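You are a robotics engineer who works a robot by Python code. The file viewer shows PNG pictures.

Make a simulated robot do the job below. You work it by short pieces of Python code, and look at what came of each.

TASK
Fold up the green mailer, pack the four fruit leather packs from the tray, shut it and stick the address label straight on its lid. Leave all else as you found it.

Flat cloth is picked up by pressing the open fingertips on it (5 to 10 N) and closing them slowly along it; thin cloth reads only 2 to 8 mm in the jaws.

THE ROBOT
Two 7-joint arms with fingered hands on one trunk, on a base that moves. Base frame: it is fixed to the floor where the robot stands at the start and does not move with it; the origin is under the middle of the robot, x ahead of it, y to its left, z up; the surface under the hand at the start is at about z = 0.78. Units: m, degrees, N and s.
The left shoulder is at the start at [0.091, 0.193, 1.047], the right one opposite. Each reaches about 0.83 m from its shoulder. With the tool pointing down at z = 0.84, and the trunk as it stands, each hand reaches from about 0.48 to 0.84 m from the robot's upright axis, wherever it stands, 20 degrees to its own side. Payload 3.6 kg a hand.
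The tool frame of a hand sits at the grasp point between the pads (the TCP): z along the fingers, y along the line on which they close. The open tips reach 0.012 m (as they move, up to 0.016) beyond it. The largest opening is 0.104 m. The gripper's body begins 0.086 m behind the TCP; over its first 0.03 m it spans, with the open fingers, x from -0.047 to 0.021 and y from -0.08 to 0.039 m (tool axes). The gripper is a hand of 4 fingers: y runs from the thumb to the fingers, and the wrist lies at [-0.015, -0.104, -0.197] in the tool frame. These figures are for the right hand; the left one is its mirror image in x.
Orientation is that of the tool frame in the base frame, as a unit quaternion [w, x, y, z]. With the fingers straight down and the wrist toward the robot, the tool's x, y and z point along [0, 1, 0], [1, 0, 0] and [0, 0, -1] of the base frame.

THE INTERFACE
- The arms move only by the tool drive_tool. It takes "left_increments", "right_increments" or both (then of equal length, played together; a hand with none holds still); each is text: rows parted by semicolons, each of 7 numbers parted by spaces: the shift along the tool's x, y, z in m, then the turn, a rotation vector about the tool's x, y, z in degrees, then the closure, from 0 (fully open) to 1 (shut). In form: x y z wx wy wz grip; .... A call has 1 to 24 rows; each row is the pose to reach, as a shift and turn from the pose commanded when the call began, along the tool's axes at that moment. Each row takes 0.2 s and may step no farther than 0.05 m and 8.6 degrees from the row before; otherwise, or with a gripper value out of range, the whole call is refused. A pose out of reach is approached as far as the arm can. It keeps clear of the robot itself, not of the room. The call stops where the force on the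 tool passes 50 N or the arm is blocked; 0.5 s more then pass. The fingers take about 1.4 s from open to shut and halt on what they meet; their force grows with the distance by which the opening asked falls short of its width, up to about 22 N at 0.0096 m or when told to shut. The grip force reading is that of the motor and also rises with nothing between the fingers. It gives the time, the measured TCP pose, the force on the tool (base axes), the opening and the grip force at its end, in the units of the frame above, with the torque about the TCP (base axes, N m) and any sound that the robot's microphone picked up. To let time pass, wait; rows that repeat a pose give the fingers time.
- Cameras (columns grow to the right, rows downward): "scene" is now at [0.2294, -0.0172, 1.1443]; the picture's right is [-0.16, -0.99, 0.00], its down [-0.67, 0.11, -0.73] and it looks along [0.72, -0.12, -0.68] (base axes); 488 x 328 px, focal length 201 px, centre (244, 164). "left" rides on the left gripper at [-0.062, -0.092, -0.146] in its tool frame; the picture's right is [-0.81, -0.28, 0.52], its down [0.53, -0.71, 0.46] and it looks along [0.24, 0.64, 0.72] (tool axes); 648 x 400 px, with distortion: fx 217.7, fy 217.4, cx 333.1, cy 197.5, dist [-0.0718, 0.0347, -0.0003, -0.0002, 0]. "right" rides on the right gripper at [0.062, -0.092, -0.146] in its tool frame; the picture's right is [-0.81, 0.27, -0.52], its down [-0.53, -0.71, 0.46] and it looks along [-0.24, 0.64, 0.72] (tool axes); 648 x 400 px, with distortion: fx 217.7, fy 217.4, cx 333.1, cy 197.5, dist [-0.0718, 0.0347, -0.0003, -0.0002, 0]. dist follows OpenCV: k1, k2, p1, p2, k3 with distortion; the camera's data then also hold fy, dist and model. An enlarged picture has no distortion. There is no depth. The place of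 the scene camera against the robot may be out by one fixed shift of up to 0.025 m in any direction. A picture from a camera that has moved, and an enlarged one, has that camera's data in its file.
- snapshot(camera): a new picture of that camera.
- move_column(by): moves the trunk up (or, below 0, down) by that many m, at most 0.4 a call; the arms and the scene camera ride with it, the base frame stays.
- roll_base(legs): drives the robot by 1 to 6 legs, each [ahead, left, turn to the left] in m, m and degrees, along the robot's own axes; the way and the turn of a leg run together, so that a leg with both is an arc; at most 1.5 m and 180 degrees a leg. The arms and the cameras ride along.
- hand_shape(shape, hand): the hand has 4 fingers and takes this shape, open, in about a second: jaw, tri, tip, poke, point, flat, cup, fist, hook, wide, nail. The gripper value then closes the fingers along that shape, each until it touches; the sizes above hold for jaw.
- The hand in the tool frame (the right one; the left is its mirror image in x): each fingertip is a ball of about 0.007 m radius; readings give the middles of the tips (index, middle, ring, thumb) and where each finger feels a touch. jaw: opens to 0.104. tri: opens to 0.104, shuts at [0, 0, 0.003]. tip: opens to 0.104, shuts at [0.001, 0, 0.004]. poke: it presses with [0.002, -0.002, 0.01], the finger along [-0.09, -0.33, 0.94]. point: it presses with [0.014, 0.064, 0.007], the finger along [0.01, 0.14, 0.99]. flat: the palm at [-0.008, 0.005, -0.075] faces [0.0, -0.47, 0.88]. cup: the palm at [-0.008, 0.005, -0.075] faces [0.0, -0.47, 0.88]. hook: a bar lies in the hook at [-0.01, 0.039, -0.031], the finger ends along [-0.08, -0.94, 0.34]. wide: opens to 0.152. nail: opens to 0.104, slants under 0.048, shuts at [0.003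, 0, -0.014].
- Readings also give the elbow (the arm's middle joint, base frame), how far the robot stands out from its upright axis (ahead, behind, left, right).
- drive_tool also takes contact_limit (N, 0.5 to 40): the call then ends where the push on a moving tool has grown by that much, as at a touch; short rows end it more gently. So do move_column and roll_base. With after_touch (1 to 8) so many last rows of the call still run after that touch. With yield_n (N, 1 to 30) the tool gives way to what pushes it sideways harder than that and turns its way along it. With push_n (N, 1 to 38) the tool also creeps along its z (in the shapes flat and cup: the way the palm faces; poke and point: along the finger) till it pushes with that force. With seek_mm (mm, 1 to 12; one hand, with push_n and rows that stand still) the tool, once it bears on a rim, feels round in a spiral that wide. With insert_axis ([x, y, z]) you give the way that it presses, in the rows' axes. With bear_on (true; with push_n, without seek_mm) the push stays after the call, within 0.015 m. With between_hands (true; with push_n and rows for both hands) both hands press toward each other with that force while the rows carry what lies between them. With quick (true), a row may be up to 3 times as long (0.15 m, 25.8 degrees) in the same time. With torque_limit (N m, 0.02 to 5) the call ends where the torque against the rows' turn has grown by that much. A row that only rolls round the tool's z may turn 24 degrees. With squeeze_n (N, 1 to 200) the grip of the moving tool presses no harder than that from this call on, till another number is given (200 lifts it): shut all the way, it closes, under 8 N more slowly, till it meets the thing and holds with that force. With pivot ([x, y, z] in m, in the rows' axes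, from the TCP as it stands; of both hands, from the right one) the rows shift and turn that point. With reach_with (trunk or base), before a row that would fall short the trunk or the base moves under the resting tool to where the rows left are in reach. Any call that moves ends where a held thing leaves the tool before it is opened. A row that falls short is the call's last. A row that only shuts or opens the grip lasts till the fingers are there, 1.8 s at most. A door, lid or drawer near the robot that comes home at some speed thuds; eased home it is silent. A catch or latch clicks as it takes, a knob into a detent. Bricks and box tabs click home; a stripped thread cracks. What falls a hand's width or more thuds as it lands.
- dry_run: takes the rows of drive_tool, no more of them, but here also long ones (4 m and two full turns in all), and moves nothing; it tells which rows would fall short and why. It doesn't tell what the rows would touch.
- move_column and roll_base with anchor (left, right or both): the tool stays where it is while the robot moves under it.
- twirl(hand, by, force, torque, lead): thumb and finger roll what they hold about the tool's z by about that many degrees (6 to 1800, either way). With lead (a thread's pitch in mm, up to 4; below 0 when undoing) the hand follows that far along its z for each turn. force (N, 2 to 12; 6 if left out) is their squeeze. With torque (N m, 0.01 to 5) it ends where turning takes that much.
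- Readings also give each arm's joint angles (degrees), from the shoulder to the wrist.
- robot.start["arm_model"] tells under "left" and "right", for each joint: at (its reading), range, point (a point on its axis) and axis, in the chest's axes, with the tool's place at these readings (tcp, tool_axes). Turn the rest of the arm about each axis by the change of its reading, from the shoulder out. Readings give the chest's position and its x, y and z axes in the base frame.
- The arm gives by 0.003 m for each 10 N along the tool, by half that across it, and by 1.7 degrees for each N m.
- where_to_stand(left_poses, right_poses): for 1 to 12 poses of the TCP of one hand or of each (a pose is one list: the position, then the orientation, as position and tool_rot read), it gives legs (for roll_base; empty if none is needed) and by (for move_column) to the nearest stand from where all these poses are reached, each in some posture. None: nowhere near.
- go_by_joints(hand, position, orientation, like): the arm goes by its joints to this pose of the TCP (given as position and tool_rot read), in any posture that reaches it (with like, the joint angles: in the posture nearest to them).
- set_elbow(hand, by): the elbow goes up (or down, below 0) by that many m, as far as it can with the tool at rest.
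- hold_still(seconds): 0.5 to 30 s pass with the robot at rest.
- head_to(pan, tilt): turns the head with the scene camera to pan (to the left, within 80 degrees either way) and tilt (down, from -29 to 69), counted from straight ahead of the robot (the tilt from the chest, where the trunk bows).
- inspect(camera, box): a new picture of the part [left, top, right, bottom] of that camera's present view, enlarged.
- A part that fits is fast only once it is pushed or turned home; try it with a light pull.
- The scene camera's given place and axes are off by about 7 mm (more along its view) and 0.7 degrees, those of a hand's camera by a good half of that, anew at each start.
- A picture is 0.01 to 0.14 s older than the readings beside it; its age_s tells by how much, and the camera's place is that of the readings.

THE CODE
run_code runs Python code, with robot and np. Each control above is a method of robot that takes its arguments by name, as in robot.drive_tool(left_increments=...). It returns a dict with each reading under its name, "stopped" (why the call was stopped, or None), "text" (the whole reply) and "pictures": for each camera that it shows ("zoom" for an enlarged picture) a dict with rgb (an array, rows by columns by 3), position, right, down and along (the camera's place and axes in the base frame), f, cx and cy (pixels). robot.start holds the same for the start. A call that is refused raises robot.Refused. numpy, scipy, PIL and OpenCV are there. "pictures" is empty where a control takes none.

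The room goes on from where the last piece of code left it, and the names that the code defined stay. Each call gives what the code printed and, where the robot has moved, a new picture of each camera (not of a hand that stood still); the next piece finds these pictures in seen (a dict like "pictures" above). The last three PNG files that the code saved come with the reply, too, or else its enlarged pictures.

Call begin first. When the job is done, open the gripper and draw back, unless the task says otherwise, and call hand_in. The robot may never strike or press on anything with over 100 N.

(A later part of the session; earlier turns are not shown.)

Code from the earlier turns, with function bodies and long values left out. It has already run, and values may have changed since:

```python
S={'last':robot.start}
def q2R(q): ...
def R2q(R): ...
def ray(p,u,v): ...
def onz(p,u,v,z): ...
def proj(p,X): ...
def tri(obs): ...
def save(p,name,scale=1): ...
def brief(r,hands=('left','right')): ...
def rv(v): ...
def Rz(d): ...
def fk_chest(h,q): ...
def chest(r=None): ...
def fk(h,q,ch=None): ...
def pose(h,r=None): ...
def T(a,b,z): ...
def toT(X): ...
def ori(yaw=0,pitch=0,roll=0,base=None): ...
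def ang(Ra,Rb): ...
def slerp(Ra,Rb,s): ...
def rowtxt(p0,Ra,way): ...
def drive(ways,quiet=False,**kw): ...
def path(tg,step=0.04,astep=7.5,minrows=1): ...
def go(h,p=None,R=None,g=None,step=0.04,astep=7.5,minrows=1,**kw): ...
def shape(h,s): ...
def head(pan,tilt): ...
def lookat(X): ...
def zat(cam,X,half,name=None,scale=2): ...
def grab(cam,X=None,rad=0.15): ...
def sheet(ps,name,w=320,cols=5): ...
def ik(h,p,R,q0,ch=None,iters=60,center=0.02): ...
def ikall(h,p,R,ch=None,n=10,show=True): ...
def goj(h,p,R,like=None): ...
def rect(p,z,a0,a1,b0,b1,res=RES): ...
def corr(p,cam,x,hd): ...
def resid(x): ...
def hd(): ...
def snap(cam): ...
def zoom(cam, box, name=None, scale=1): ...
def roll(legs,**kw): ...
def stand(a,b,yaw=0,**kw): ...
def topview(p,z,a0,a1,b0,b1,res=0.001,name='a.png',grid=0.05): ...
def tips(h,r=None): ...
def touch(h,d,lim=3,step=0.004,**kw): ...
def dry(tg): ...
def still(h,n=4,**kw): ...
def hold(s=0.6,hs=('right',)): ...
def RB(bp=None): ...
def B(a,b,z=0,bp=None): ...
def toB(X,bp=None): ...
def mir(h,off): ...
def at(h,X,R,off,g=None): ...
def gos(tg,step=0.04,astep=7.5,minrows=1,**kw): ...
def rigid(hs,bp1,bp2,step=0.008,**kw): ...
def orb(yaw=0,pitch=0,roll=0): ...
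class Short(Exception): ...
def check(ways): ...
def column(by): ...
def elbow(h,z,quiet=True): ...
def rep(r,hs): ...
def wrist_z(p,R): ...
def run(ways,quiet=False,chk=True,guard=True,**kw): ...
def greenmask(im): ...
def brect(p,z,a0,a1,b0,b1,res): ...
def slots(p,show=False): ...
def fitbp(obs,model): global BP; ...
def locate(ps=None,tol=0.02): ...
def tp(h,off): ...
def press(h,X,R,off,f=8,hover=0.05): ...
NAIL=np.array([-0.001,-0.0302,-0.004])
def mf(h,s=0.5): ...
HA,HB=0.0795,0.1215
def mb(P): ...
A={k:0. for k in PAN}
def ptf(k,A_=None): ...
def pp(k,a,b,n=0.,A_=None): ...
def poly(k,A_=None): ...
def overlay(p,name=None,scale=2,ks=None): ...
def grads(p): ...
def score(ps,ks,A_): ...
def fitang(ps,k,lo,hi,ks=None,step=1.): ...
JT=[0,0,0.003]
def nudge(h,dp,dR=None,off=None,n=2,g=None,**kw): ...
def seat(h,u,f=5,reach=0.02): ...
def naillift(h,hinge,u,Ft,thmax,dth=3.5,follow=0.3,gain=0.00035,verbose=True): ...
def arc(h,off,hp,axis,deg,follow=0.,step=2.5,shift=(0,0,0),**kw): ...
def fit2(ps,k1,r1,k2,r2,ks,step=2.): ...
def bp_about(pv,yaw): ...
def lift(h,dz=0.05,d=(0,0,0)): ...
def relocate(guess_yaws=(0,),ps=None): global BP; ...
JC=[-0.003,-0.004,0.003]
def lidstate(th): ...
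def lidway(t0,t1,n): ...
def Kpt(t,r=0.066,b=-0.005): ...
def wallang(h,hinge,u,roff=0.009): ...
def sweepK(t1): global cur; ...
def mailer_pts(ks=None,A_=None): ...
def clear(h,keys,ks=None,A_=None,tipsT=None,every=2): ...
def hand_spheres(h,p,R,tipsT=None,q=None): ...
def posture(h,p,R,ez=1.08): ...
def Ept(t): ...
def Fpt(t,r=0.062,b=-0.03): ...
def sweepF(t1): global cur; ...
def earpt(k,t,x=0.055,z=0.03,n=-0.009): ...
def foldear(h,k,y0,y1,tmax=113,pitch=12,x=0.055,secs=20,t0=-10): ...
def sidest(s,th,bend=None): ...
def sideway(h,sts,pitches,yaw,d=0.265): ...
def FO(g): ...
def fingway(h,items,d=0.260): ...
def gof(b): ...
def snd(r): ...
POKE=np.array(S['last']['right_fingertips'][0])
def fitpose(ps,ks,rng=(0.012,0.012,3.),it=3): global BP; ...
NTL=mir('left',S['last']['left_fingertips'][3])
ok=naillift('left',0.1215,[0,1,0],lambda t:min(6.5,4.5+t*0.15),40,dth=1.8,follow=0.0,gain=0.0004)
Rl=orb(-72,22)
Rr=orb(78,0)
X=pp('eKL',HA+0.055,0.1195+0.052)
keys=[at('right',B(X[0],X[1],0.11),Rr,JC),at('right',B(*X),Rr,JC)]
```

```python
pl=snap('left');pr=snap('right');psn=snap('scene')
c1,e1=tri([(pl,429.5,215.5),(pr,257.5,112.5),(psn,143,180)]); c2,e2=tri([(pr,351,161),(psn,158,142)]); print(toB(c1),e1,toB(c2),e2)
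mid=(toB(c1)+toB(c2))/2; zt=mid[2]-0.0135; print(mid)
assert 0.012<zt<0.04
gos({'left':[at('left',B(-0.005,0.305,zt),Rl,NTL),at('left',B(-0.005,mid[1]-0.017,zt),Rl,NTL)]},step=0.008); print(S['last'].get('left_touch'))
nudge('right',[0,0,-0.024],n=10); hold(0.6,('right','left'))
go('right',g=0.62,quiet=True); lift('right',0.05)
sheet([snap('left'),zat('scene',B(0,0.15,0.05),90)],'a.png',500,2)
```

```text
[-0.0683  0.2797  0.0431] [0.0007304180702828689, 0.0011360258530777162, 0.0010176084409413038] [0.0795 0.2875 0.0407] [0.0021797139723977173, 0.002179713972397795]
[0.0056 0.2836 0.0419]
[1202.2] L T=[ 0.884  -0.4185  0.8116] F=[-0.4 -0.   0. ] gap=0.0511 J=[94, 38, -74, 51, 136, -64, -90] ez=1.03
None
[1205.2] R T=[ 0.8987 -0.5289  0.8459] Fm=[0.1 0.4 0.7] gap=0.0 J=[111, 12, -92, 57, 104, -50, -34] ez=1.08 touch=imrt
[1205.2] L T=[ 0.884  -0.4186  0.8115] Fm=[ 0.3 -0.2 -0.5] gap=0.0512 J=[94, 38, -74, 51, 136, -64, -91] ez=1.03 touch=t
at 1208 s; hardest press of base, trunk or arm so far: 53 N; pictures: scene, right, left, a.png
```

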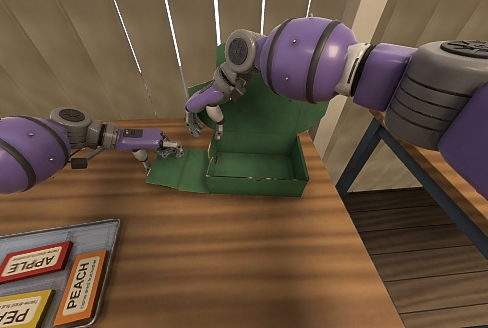

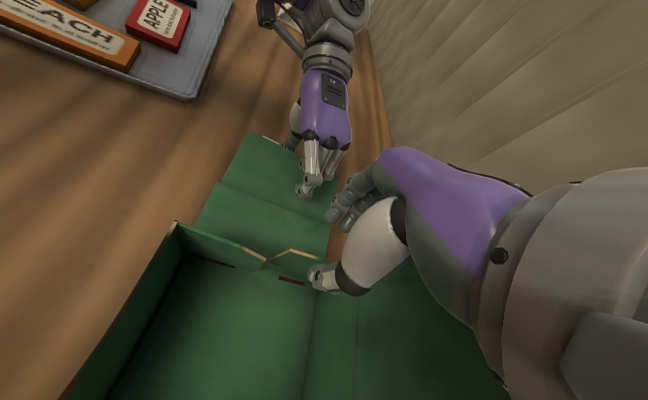

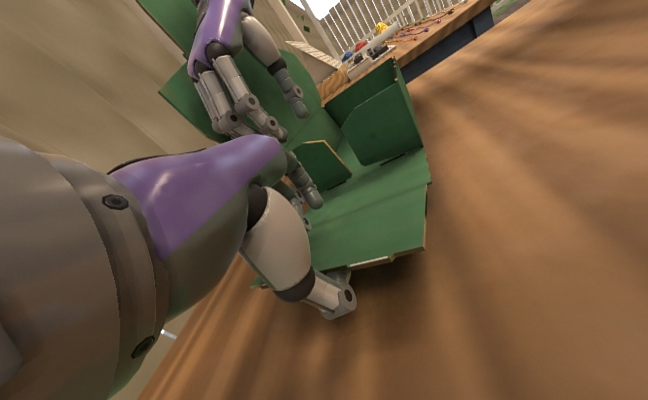

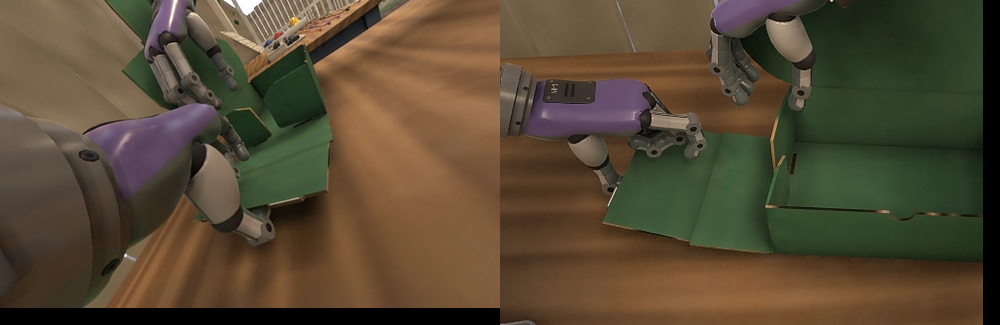

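```python
Rr=orb(76,3)
gos({'right':[at('right',B(-0.008,-0.04,0.125),Rr,JT)]},quiet=True); go('right',g=1.0,quiet=True)
A.update(sidest('L',9,8)); A['F']=86
ps=[zat('scene',B(0.0,0.05,0.03),110),zat('right',B(0.0,0.05,0.03),200)]
fitpose(ps,['base','F','oL','oR','K'],(0.012,0.012,3))
press('right',B(-0.004,-0.036,0.0),orb(76,3),JT,f=22,hover=0.06)
ps=[zat('scene',B(0.0,0.05,0.03),110),zat('right',B(0.0,0.12,0.03),170)]
fitpose(ps,['base','F','oL','oR','K'],(0.006,0.006,1.5)); print(slots(zat('right',B(0,0.116,0),120)),slots(zat('scene',B(0,0.116,0),40)))
fitang(ps,'eFL',75,110); fitang(ps,'eKL',75,110); print(toB(tips('left'))[3])
sheet([overlay(p,scale=1.3,ks=['base','F','oL','iL','K','eFL','eKL']) for p in ps],'a.png',640,2)
```

```text
BP [ 0.8551 -0.652  -7.6384]
[1214.0] R T=[ 0.8449 -0.6888  0.7953] F=[ 0.2 -1.   0.5] gap=0.0 J=[104, 42, -92, 82, 106, -42, -42] ez=1.06
   STOP stopped in row 4 (right hand): the force on the tool changed by as much as was asked; the commanded pose now l
[1215.4] R T=[ 0.8463 -0.6898  0.7949] Fm=[-4.  -3.5 17.6] gap=0.0 J=[103, 42, -91, 81, 106, -42, -42] ez=1.06 touch=t
    right_still pressing with: 22
BP [ 0.856  -0.6545 -7.4717]
[[ 0.04    0.117 ]
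 [-0.0447  0.1175]] [[0.0384 0.1161]]
eFL 96.0 peak/median 1.44
eKL 80.0 peak/median 1.19
[-0.0178  0.2701  0.0308]
at 1215 s; hardest press of base, trunk or arm so far: 53 N; pictures: scene, right, a.png
```

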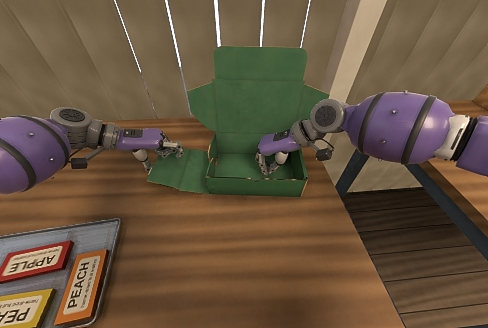

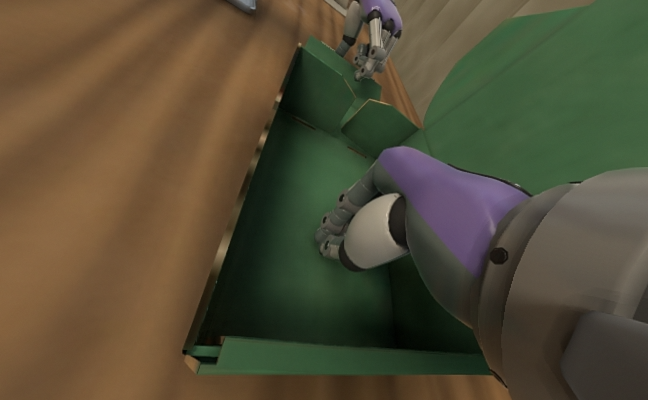

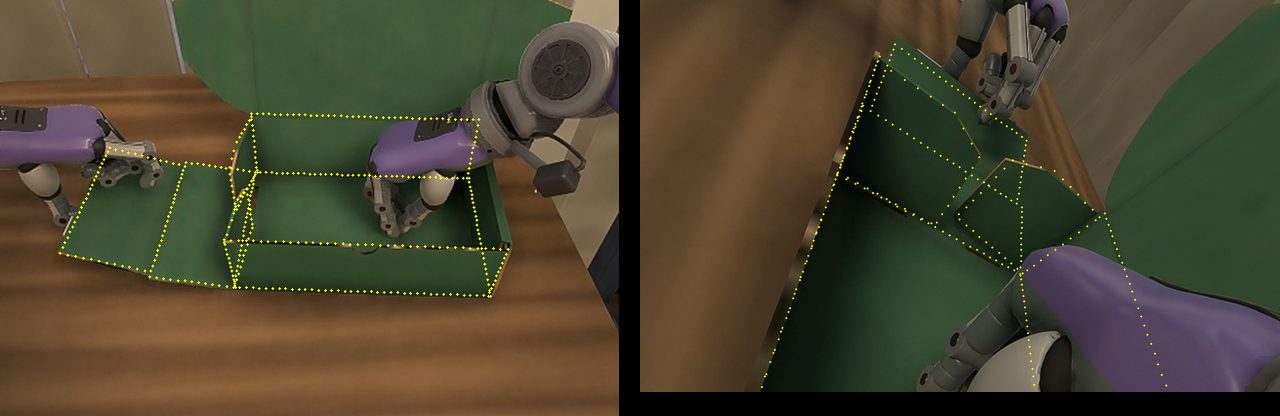

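```python
NT=NTL; a0=-0.012
for t0,t1 in ((9,20),(20,45),(45,70),(70,88)):
    ts=np.linspace(t0,t1,11)[1:]
    run({'left':sideway('left',[sidest('L',t) for t in ts],22-9*ts/90,-72)},quiet=True); tc=S['last'].get('left_touch'); F=mf('left'); print(t1,np.round(F,1),tc)
    if not tc or np.linalg.norm(F)>5: break
A.update(sidest('L',t1))
ps=[zat('scene',B(0.0,0.11,0.08),90),zat('right',B(0.0,0.11,0.06),170)]
sheet([overlay(p,scale=1.3,ks=['base','oL','sL','iL']) for p in ps],'a.png',600,2)
if t1==88:
    mf('left',12)
    sts=[sidest('L',88-22*s,18*(1-s)) for s in np.linspace(0,1.15,9)[1:]]
    run({'left':sideway('left',sts,[13]*8,-72)},quiet=True); print(S['last'].get('left_touch'))
    lift('left',0.05,(0,0.02,0))
    gos({'left':[(B(-0.02,0.29,0.21),orb(-72,5),None)]},quiet=True)
    shape('left','jaw')
```

```text
20 [-0.4  0.5 -0.9] [None, None, None, [-0.0038, -0.0292, -0.0157]]
45 [ 0.1  0.9 -0.3] [None, None, None, [-0.0039, -0.0276, -0.0135]]
70 [ 0.4  0.5 -0.4] [None, None, None, [-0.0045, -0.0272, -0.0105]]
88 [0.4 0.6 0.1] [None, None, None, [-0.0079, -0.0311, -0.0045]]
None
left jaw [[-0.0048, 0.0567, 0.0033], [0.0112, 0.0565, 0.0047], [0.0278, 0.0531, 0.0023], [0.0001, -0.058, 0.002]] 0.0975
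at 1245 s; hardest press of base, trunk or arm so far: 53 N; pictures: scene, left, a.png
```

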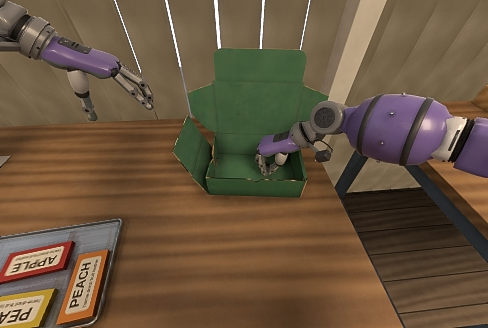

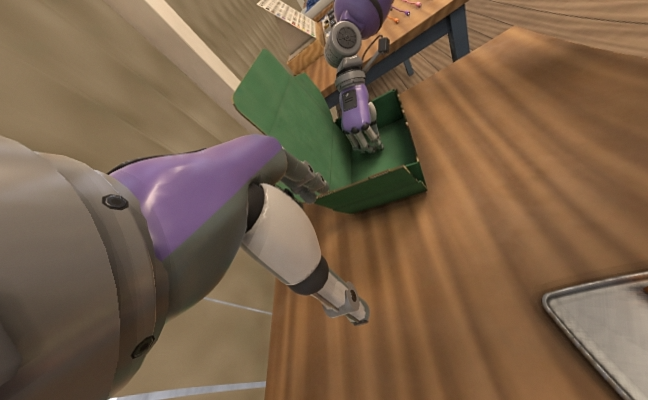

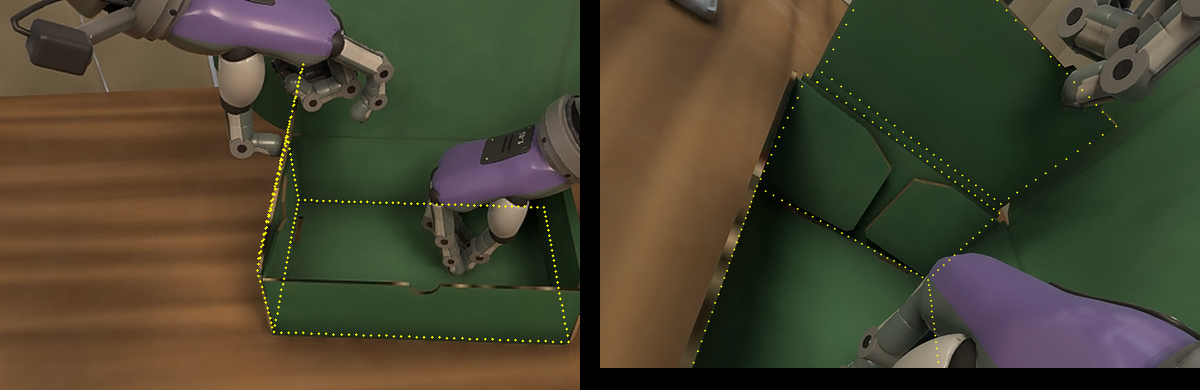

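```python
A.update(sidest('L',66,0))
k0=fingway('left',[(sidest('L',58,0),70,8,0.)])[0]
keys=[(k0[0]+RB()@[0,0.01,0.04],k0[1],0.),k0]
clear('left',keys); gos({'left':keys},quiet=True)
run({'left':fingway('left',[(sidest('L',t,18*(t-58)/32),70+8*(t-58)/32,8,0.) for t in np.linspace(58,90,11)[1:]])})
pics=[]; good=True
for b0,b1 in ((18,40),(40,65),(65,90),(90,110),(110,130),(130,150),(150,163)):
    if b1<=90: w=fingway('left',[(sidest('L',90,b),78+6*(b-18)/72,8-5*(b-18)/72,0.) for b in np.linspace(b0,b1,9)[1:]])
    else: w=fingway('left',[(sidest('L',90,b),84+4*(b-90)/75,3-3*(b-90)/75,gof(b)) for b in np.linspace(b0,b1,9)[1:]],d=0.258)
    run({'left':w},quiet=True)
    F=mf('left'); tc=S['last'].get('left_touch'); print(b1,np.round(F,1),[i for i,x in enumerate(tc or []) if x])
    A.update(sidest('L',90,b1))
    if b1>=90: pics.append(overlay(zat('scene',B(-0.04,0.1,0.05),55),scale=1,ks=['base','oL','sL','iL']))
    if np.linalg.norm(F)>8: break
pics.append(zat('right',B(0,0.1,0.03),100))
sheet(pics,'a.png',440,3)
```

```text
left clearance (0.01, 'fing', 'iL', '3/4') joint margin 40
[1250.9] L T=[ 0.8559 -0.4849  0.9168] F=[0.1 2.3 0.1] gap=0.0963 J=[112, 39, -84, 74, 122, -62, -61] ez=1.11 touch=i
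    right_still pressing with: 22
40 [-0.3  1.7  0.6] [0]
65 [0.5 1.6 1.2] [1]
90 [-0.   0.7  1.4] [1]
110 [ 0.2 -0.3  1.8] [1]
130 [-0.2 -0.2  2.1] [1]
150 [ 0.4 -2.4  0.9] [0, 1]
163 [-0.4 -1.8  0.9] [0, 1]
at 1270 s; hardest press of base, trunk or arm so far: 53 N; pictures: scene, left, a.png
```

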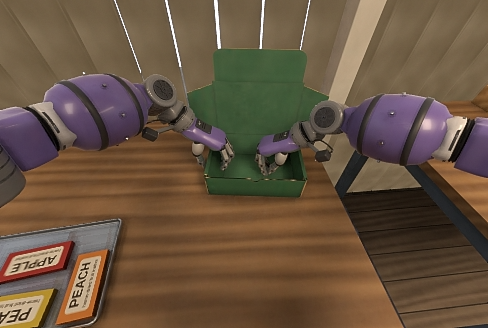

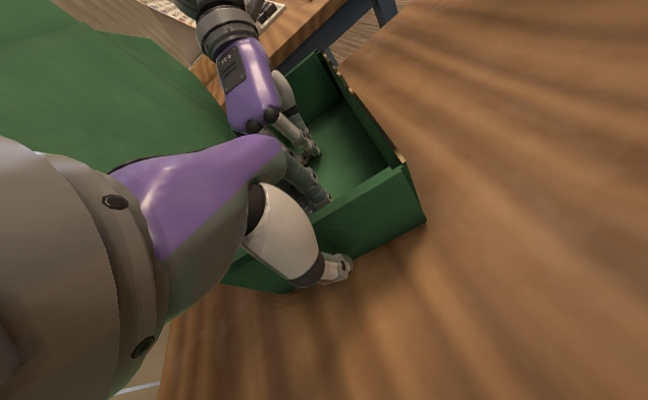

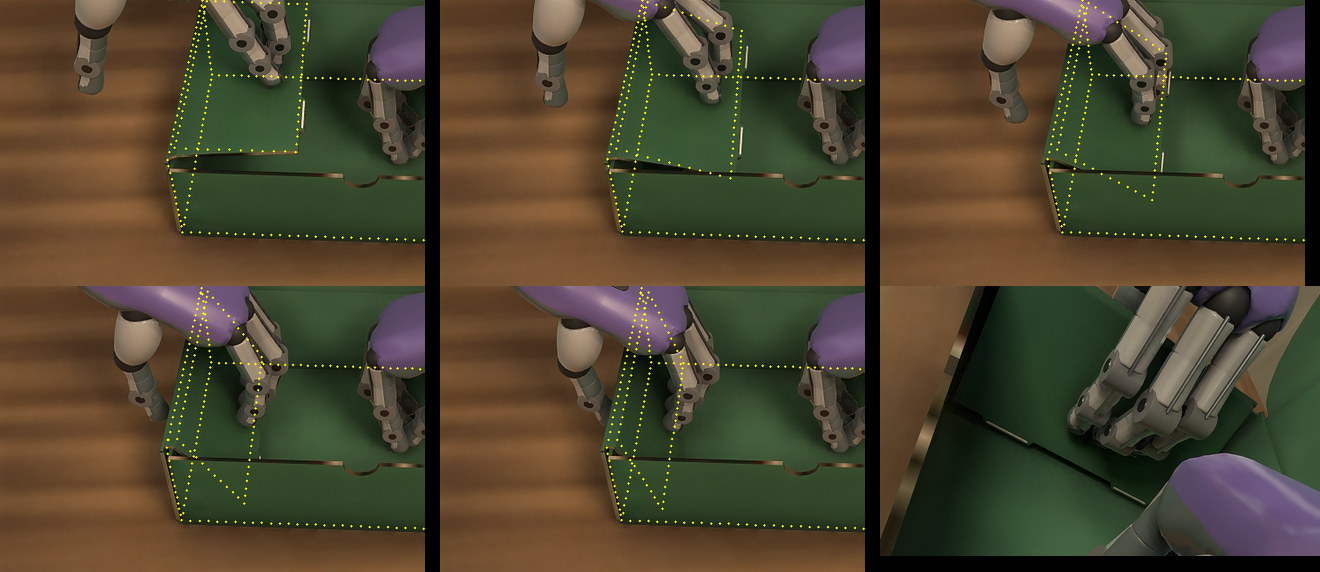

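```python
p_,R_=pose('left'); pb=toB(p_); print(pb)
r=gos({'left':[(B(pb[0],0.1175,pb[2]+0.001),orb(-90,0),0.88)]},minrows=10,squeeze_n=22); snd(r)
r=go('left',g=1.0,quiet=True); snd(r)
for i in range(6):
    F=mf('left',0.8); print(np.round(F,1),S['last']['left_finger_gap'],toB(tips('left'))[[1,3]].round(4).tolist())
    if S['last']['left_finger_gap']<0.012: break
    r=nudge('left',RB()@[0,0.0003,0.0012],n=3); snd(r)
for i in range(5):
    r=nudge('left',RB()@[0,0.0,-0.0014],n=3); snd(r); F=mf('left',0.8); print(np.round(F,1),S['last']['left_finger_gap'])
    if F[2]>4: break
sheet([zat('right',B(0,0.11,0.02),90),zat('right',B(-0.035,0.11,0.003),45),zat('scene',B(-0.076,0.118,0.075),14)],'a.png',480,3)
```

```text
[-0.0114  0.1141  0.0379]
[1272.2] L T=[ 0.8614 -0.5389  0.8189] F=[ 0.5 -6.3  0.1] gap=0.0199 J=[107, 22, -89, 55, 118, -66, -74] ez=1.07 touch=imrt
    right_still pressing with: 22
[ 1.6 -3.4 -0.1] 0.0182 [[-0.0004, 0.0999, 0.0355], [-0.0122, 0.1295, 0.0364]]
[ 1.4 -2.8 -0.4] 0.0179 [[-0.0004, 0.1011, 0.0346], [-0.0117, 0.1294, 0.0367]]
[ 0.4 -0.5 -3.5] 0.014 [[0.0004, 0.1071, 0.0337], [-0.0104, 0.1303, 0.0357]]
[ 1.2  3.1 -6.3] 0.0095 [[0.0016, 0.1082, 0.0356], [-0.0095, 0.1287, 0.0369]]
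[ 1.4  2.9 -3.3] 0.0096
[ 0.6  3.3 -0.2] 0.0084
[-0.7  3.7  0.3] 0.0089
[-1.4  4.   1.3] 0.0089
[-2.2  4.4  3.6] 0.0089
at 1287 s; hardest press of base, trunk or arm so far: 53 N; pictures: scene, left, a.png
```

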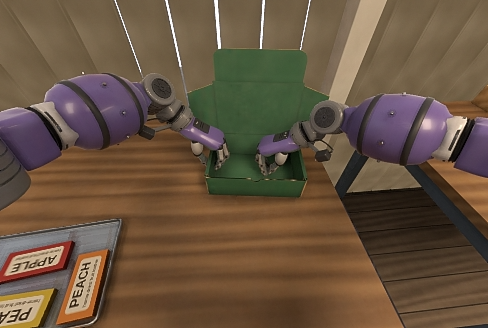

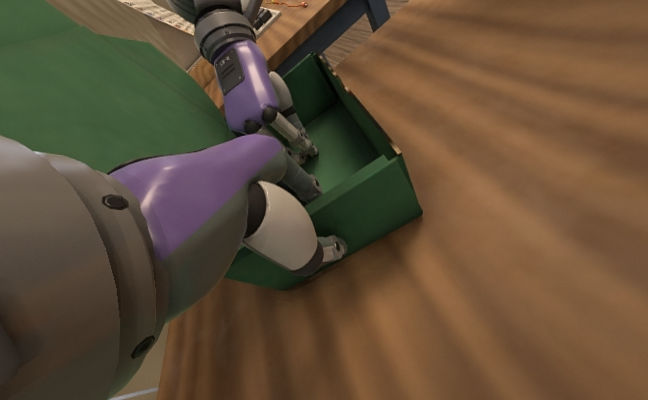

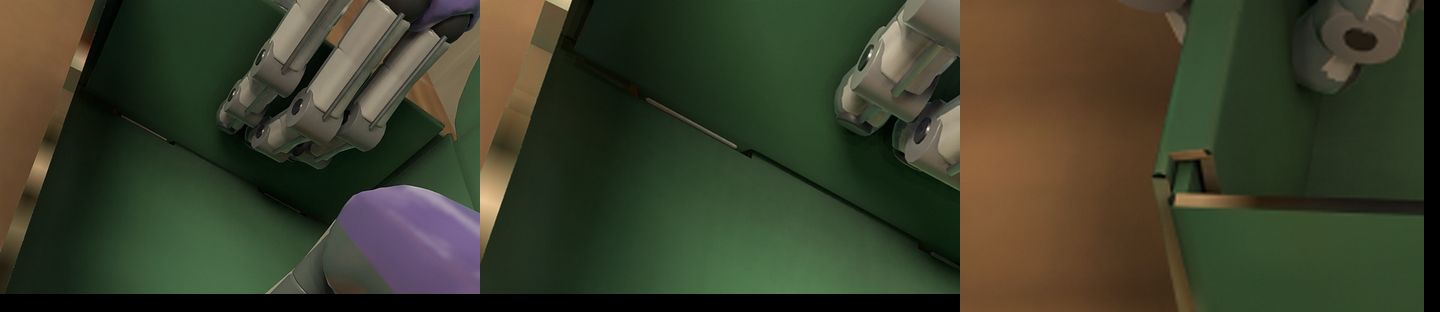

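```python
bc=toB(tips('left'))[[1,3],1].mean(); print(bc)
mf('left',15); snd(S['last'])
r=go('left',g=0.75,minrows=12,quiet=True); snd(r); r=go('left',g=0.55,minrows=6,quiet=True); snd(r)
pic0=zat('right',B(-0.035,0.11,0.003),45)
lift('left',0.09)
shape('left','poke'); hold(0.5,()); POKEL=mir('left',S['last']['left_fingertips'][0])
Rl=orb(-72,12)
gos({'left':[at('left',B(0.0,0.1175,0.12),Rl,POKEL),at('left',B(0.0,0.1175,0.098),Rl,POKEL)]},quiet=True)
touch('left',[0,0,-0.014],lim=2,step=0.002); print(toB(tips('left'))[0],S['last'].get('left_touch'))
for f in (5,9,13):
    r=still('left',8,push_n=f,insert_axis=(pose('left')[1].T@[0,0,-1]).tolist()); print(toB(tips('left'))[0])
sheet([pic0,zat('right',B(-0.035,0.11,0.003),45),zat('scene',B(-0.05,0.118,0.08),25)],'a.png',480,3)
```

```text
0.11922257493103211
   >> {'heard': 'click, click, click, click, click, click'}
left poke [[-0.0009, 0.0131, 0.0057], [0.009, -0.0037, -0.0423], [0.0249, -0.0074, -0.0497], [-0.0361, 0.0384, -0.0304]] 0.0
    right_still pressing with: 22
[1313.8] L T=[ 0.8712 -0.5335  0.8711] F=[ 0.  -0.5  0.6] gap=0.0 J=[106, 33, -84, 70, 121, -52, -60] ez=1.07 touch=i
   STOP stopped in row 7 (left hand): the force on the tool changed by as much as was asked; the commanded pose now li
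    right_still pressing with: 22
[-0.0027  0.1198  0.0885] [[0.0003, 0.003, 0.0108], None, None, None]
[1315.9] L T=[ 0.8723 -0.533   0.8705] Fm=[-0.1 -0.5  4.6] gap=0.0 J=[106, 33, -84, 70, 120, -52, -60] ez=1.08 touch=i
    right_still pressing with: 22
[-0.0009  0.1186  0.0878]
[1317.7] L T=[ 0.8723 -0.5339  0.8683] Fm=[ 0.4 -1.6  7.8] gap=0.0 J=[105, 33, -84, 70, 120, -52, -60] ez=1.07 touch=i
    right_still pressing with: 22
[-0.0008  0.119   0.0857]
[1319.5] L T=[ 0.8722 -0.5357  0.8694] Fm=[-0.3 -2.8 11.9] gap=0.0 J=[105, 33, -84, 70, 121, -52, -60] ez=1.07 touch=i
    right_still pressing with: 22
[-0.0011  0.1195  0.0862]
at 1320 s; hardest press of base, trunk or arm so far: 53 N; pictures: scene, left, a.png
```

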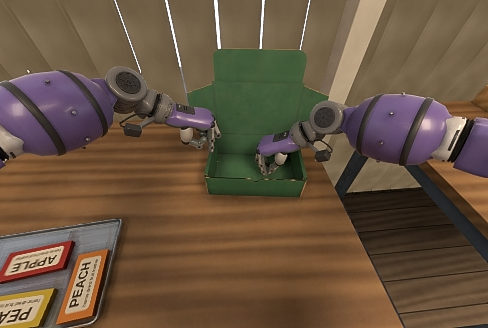

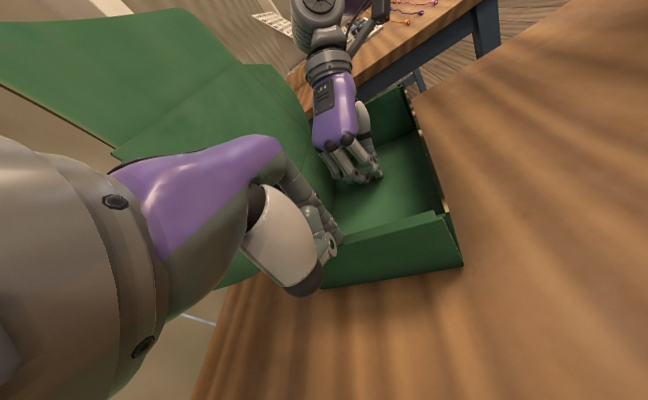

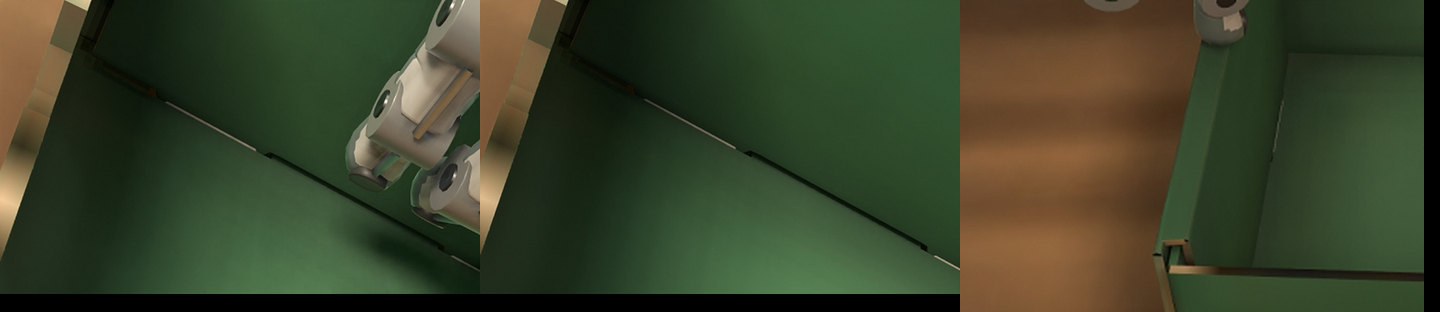

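```python
import inspect as _i
print(pose('left'),pose('right'))
```

```text
(array([ 0.7064, -0.7407,  0.8694]), array([[ 0.9966, -0.0806, -0.0169],
       [-0.0823, -0.9729, -0.2162],
       [ 0.001 ,  0.2169, -0.9762]])) (array([ 0.6418, -0.8829,  0.7944]), array([[-0.8015,  0.5968,  0.0391],
       [ 0.598 ,  0.8   ,  0.0481],
       [-0.0026,  0.0619, -0.9981]]))
at 1320 s; hardest press of base, trunk or arm so far: 53 N; pictures: none, as the robot has not moved
```

```python
lift('left',0.07); lift('right',0.13)
r=hold(2,['left','right']); snd(r)
A.update(oL=90,sL=90,iL=90,eFL=90,eKL=90); print(A)
lookat(B(0,0,0.08))
p=zat('scene',B(0,0,0.1),110,'a.png',2)
```

```text
[1326.4] L T=[ 0.8713 -0.5357  0.9393] Fm=[-0.  -0.1 -0.1] gap=0.0 J=[112, 35, -83, 74, 120, -56, -52] ez=1.11
[1326.4] R T=[ 0.8469 -0.6893  0.9264] Fm=[ 0.1  0.1 -0.1] gap=0.0 J=[115, 45, -87, 88, 107, -54, -32] ez=1.12
{'base': 0.0, 'F': 86, 'K': 84, 'lid': 1, 'tuck': -2.0, 'eFL': 90, 'eKL': 90, 'dL': 5.0, 'oL': 90, 'sL': 90, 'iL': 90, 'eFR': 90, 'eKR': 90, 'dR': 2.0, 'oR': 90, 'sR': 90, 'iR': 90}
at 1327 s; hardest press of base, trunk or arm so far: 53 N; pictures: scene, right, left, a.png
```

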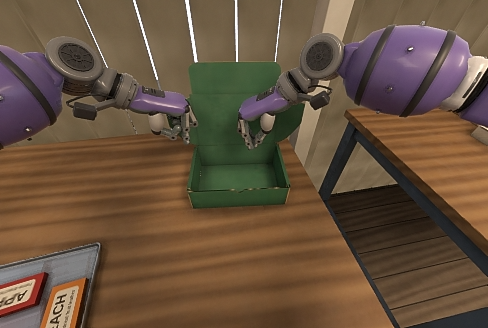

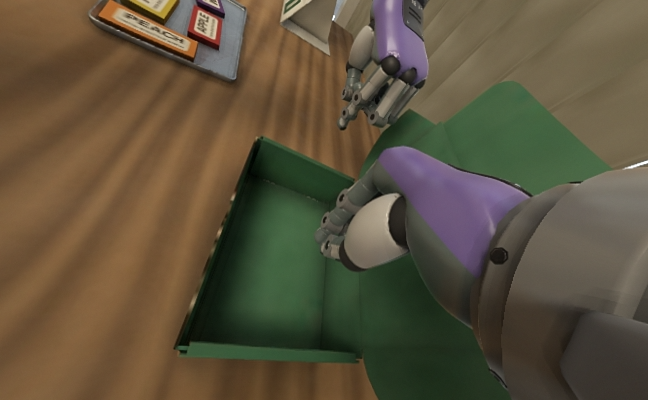

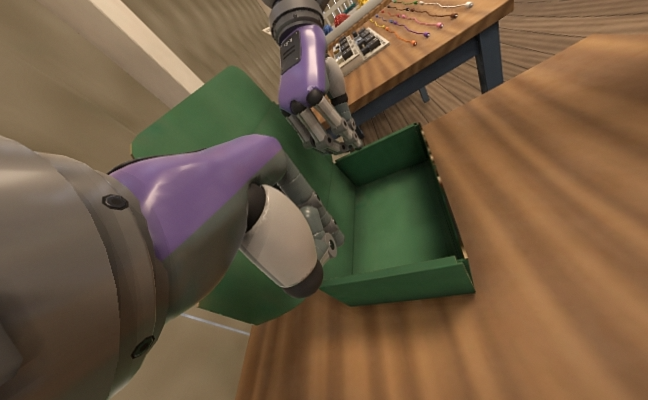

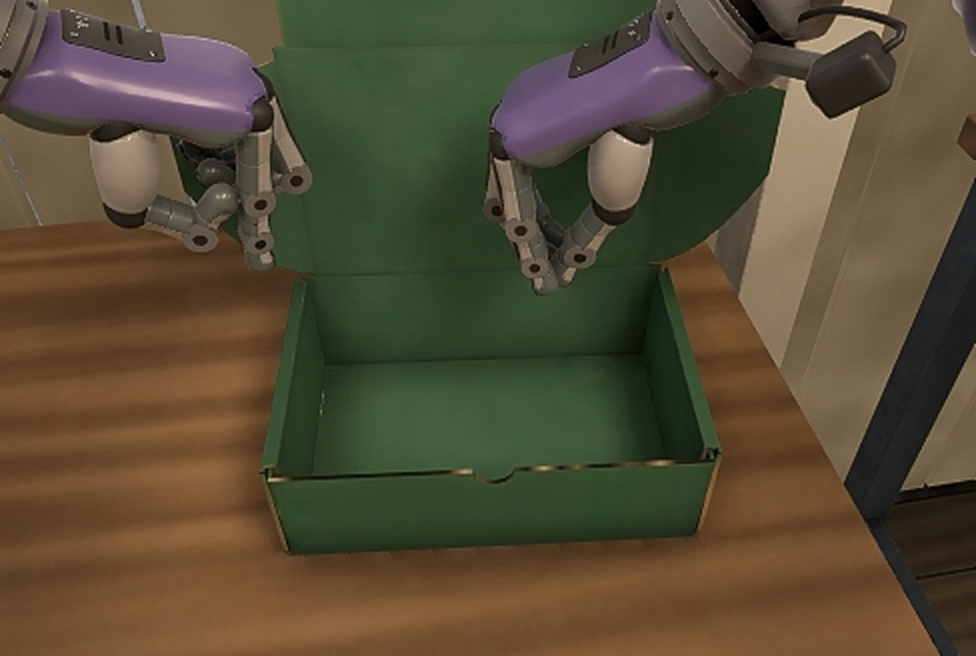

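```python
p1=zat('right',B(0,0.113,0.02),55,None,2)
p2=zat('scene',B(0,0.113,0.03),35,None,2)
p3=zat('scene',B(0,-0.113,0.03),35,None,2)
p4=zat('left',B(0,-0.113,0.03),55,None,2)
sheet([p1,p2,p3,p4],'a.png',w=760,cols=2)
```

```text
at 1327 s; hardest press of base, trunk or arm so far: 53 N; pictures: a.png
```

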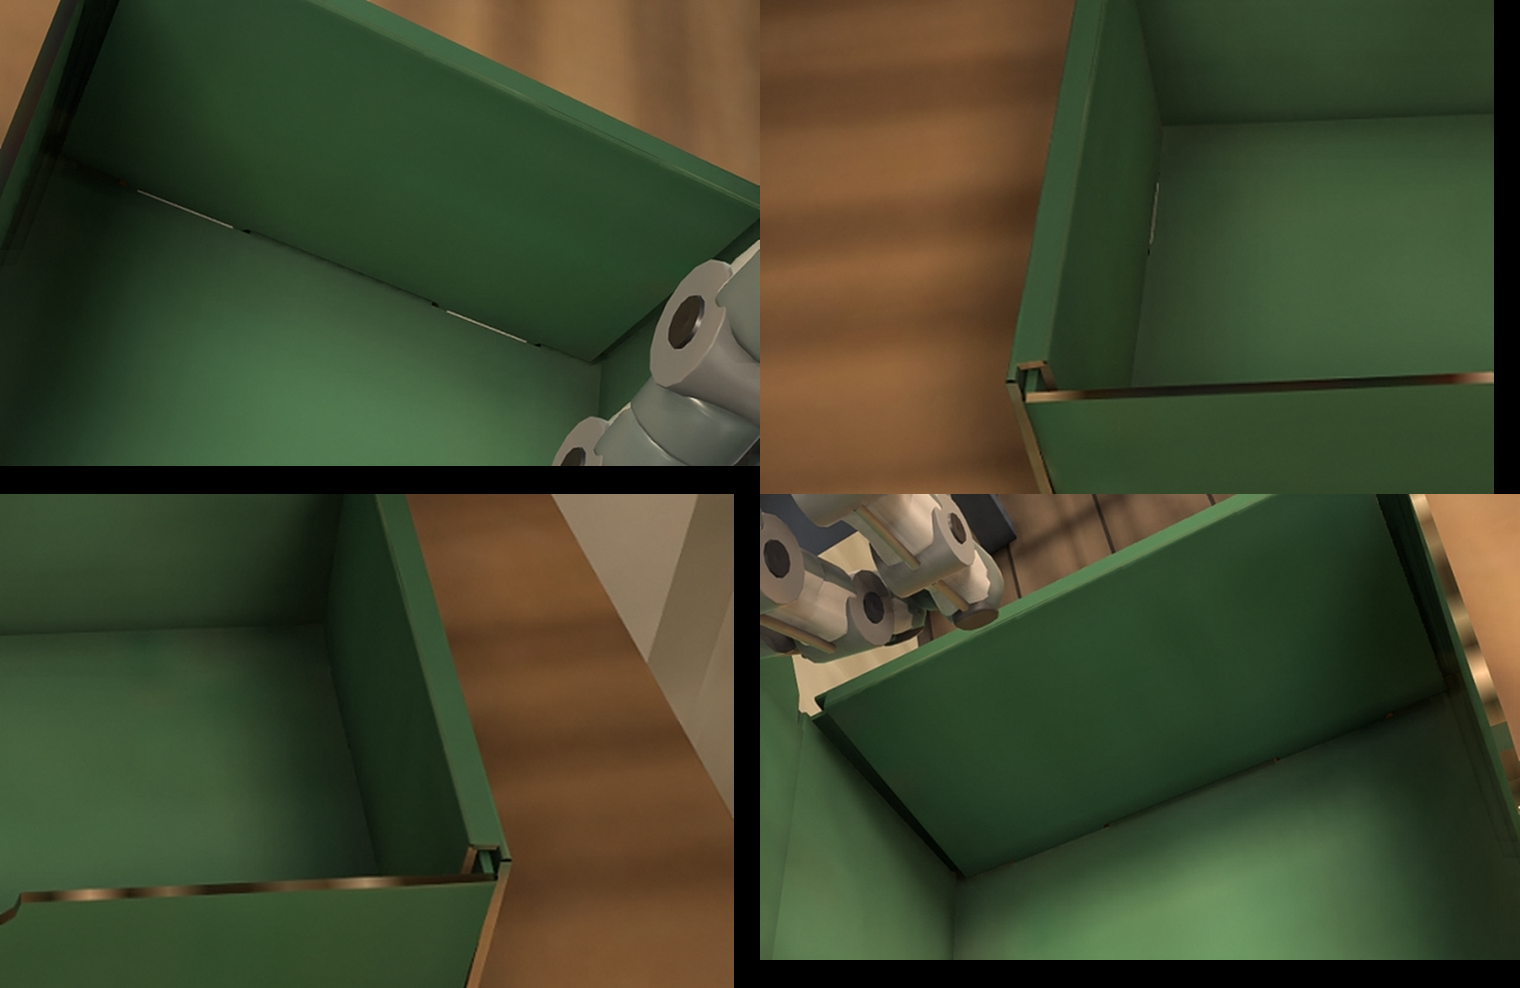

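```python
print(toB(snap('right')['position']),toB(snap('left')['position']),toB(snap('scene')['position']))
ps=[]
for cam,s in (('right',1),('left',-1)):
    for a in (-0.04,0.04):
        p=zat(cam,B(a,s*0.114,0.003),22,None,2)
        im=p['rgb'].astype(float); im=np.clip(255*(im/255)**0.7*1.3,0,255).astype(np.uint8); ps.append(im)
sheet(ps,'a.png',w=760,cols=2)
```

```text
[-0.0896 -0.1169  0.2924] [-0.0941  0.2199  0.2816] [-0.383   0.009   0.4541]
at 1327 s; hardest press of base, trunk or arm so far: 53 N; pictures: a.png
```

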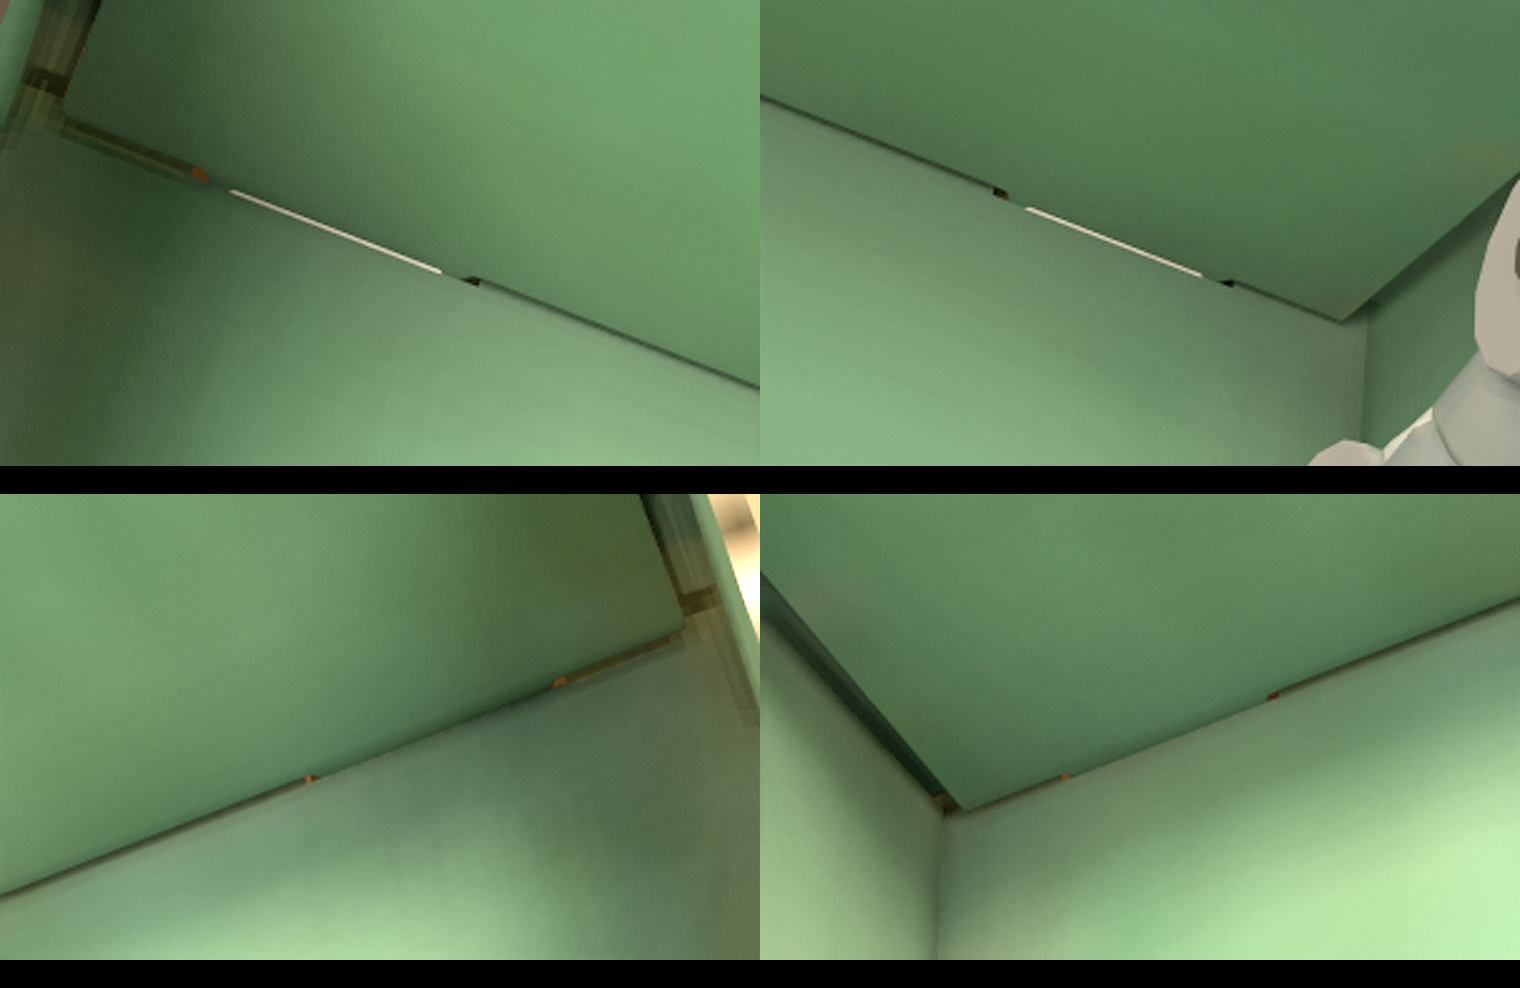

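```python
pl,Rl=pose('left'); pr,Rr=pose('right')
d=RB()@np.array([0,-0.102,0.0])
gos({'left':[(pl+d+[0,0,0.01],Rl,None)],'right':[(pr+d,Rr,None)]})
print(toB(snap('right')['position']),toB(snap('left')['position']))
ps=[]
for cam,s in (('right',1),('left',-1)):
    for a in (-0.04,0.04):
        p=zat(cam,B(a,s*0.114,0.003),22,None,2)
        im=p['rgb'].astype(float); im=np.clip(255*(im/255)**0.7*1.3,0,255).astype(np.uint8); ps.append(im)
sheet(ps,'a.png',w=760,cols=2)
```

```text
[1329.1] L T=[ 0.8588 -0.6378  0.9508] F=[-0.1  0.4  0.2] gap=0.0 J=[116, 24, -86, 75, 114, -50, -40] ez=1.12
[1329.1] R T=[ 0.8372 -0.79    0.9241] F=[ 0.5 -0.7  0.7] gap=0.0 J=[113, 57, -84, 86, 114, -60, -46] ez=1.12
[-0.0868 -0.2192  0.2923] [-0.0935  0.1165  0.2935]
at 1329 s; hardest press of base, trunk or arm so far: 53 N; pictures: scene, right, left, a.png
```

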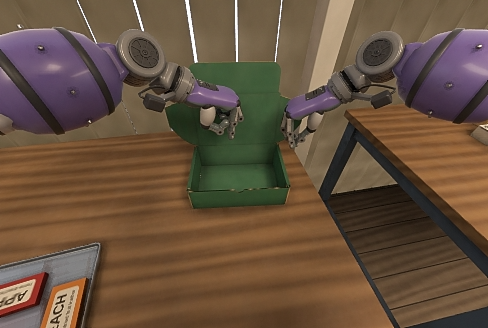

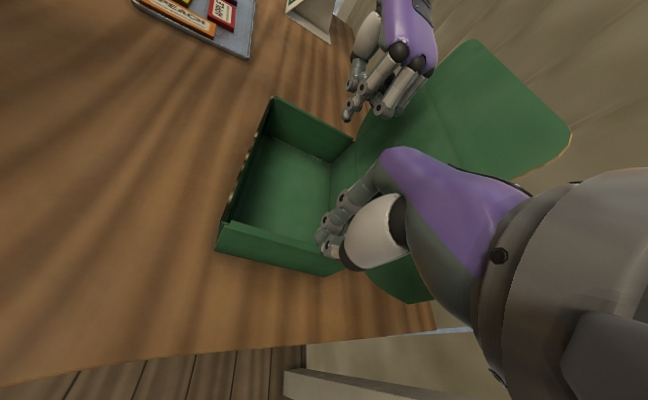

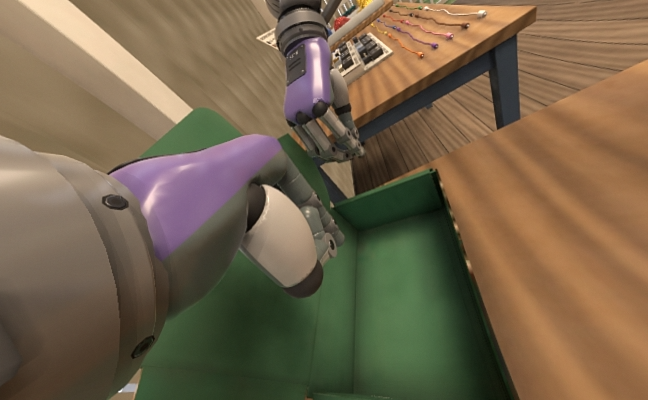

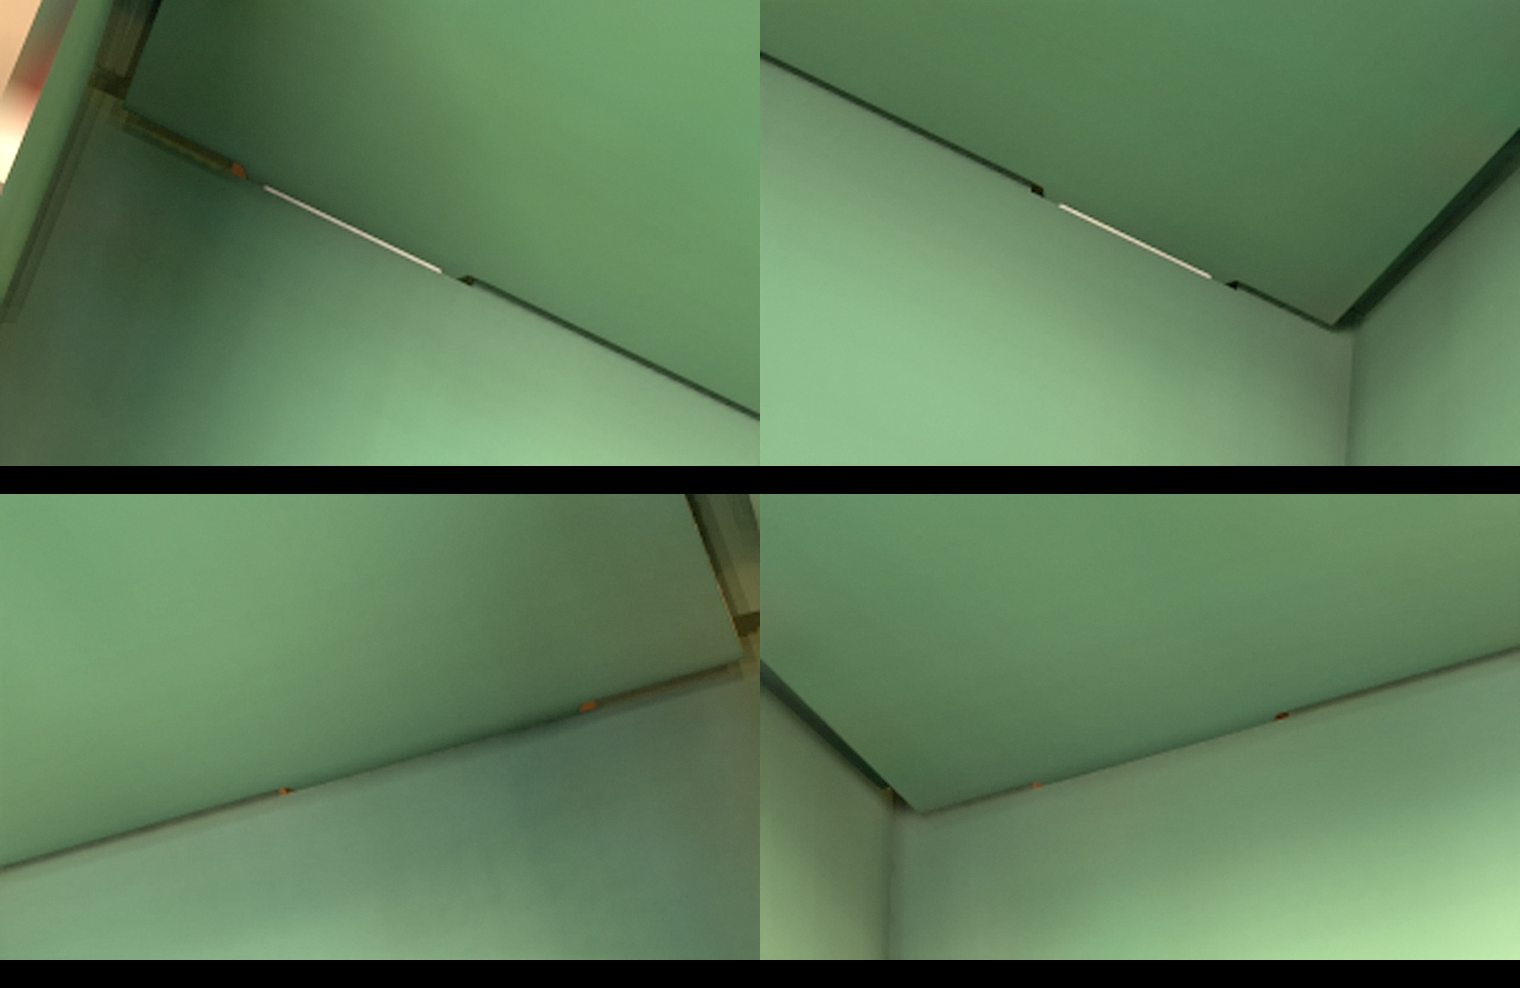

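```python
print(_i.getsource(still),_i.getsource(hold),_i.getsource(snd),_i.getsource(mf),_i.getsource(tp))
print(POKE,POKEL, toB(tp('left',POKEL)))
gos({'left':[(pl+[0,0,0.0],Rl,None)],'right':[(pr,Rr,None)]})
def beads(cam='right',s=1):
    ps=[]
    for a in (-0.04,0.04):
        p=zat(cam,B(a,s*0.114,0.003),22,None,2)
        im=p['rgb'].astype(float); ps.append(np.clip(255*(im/255)**0.7*1.3,0,255).astype(np.uint8))
    return ps
b0=beads()
print(toB(tp('left',POKEL)),toB(tp('left',POKE)))
```

```text
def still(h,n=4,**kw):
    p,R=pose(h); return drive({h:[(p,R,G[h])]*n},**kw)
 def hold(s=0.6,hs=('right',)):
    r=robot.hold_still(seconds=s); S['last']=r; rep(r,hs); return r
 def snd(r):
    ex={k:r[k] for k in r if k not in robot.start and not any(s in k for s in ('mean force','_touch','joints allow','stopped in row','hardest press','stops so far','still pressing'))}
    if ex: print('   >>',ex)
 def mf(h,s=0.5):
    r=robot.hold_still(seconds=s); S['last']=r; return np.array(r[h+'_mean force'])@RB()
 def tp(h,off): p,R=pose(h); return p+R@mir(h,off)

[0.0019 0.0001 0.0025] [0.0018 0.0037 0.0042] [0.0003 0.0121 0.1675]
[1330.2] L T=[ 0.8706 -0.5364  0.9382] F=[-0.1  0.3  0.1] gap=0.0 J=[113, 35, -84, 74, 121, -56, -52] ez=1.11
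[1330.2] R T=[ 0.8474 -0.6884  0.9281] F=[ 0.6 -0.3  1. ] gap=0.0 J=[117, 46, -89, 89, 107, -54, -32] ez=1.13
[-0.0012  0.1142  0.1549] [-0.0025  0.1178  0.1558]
at 1330 s; hardest press of base, trunk or arm so far: 53 N; pictures: scene, right, left, 1739_zoom.png, 1741_zoom.png
```

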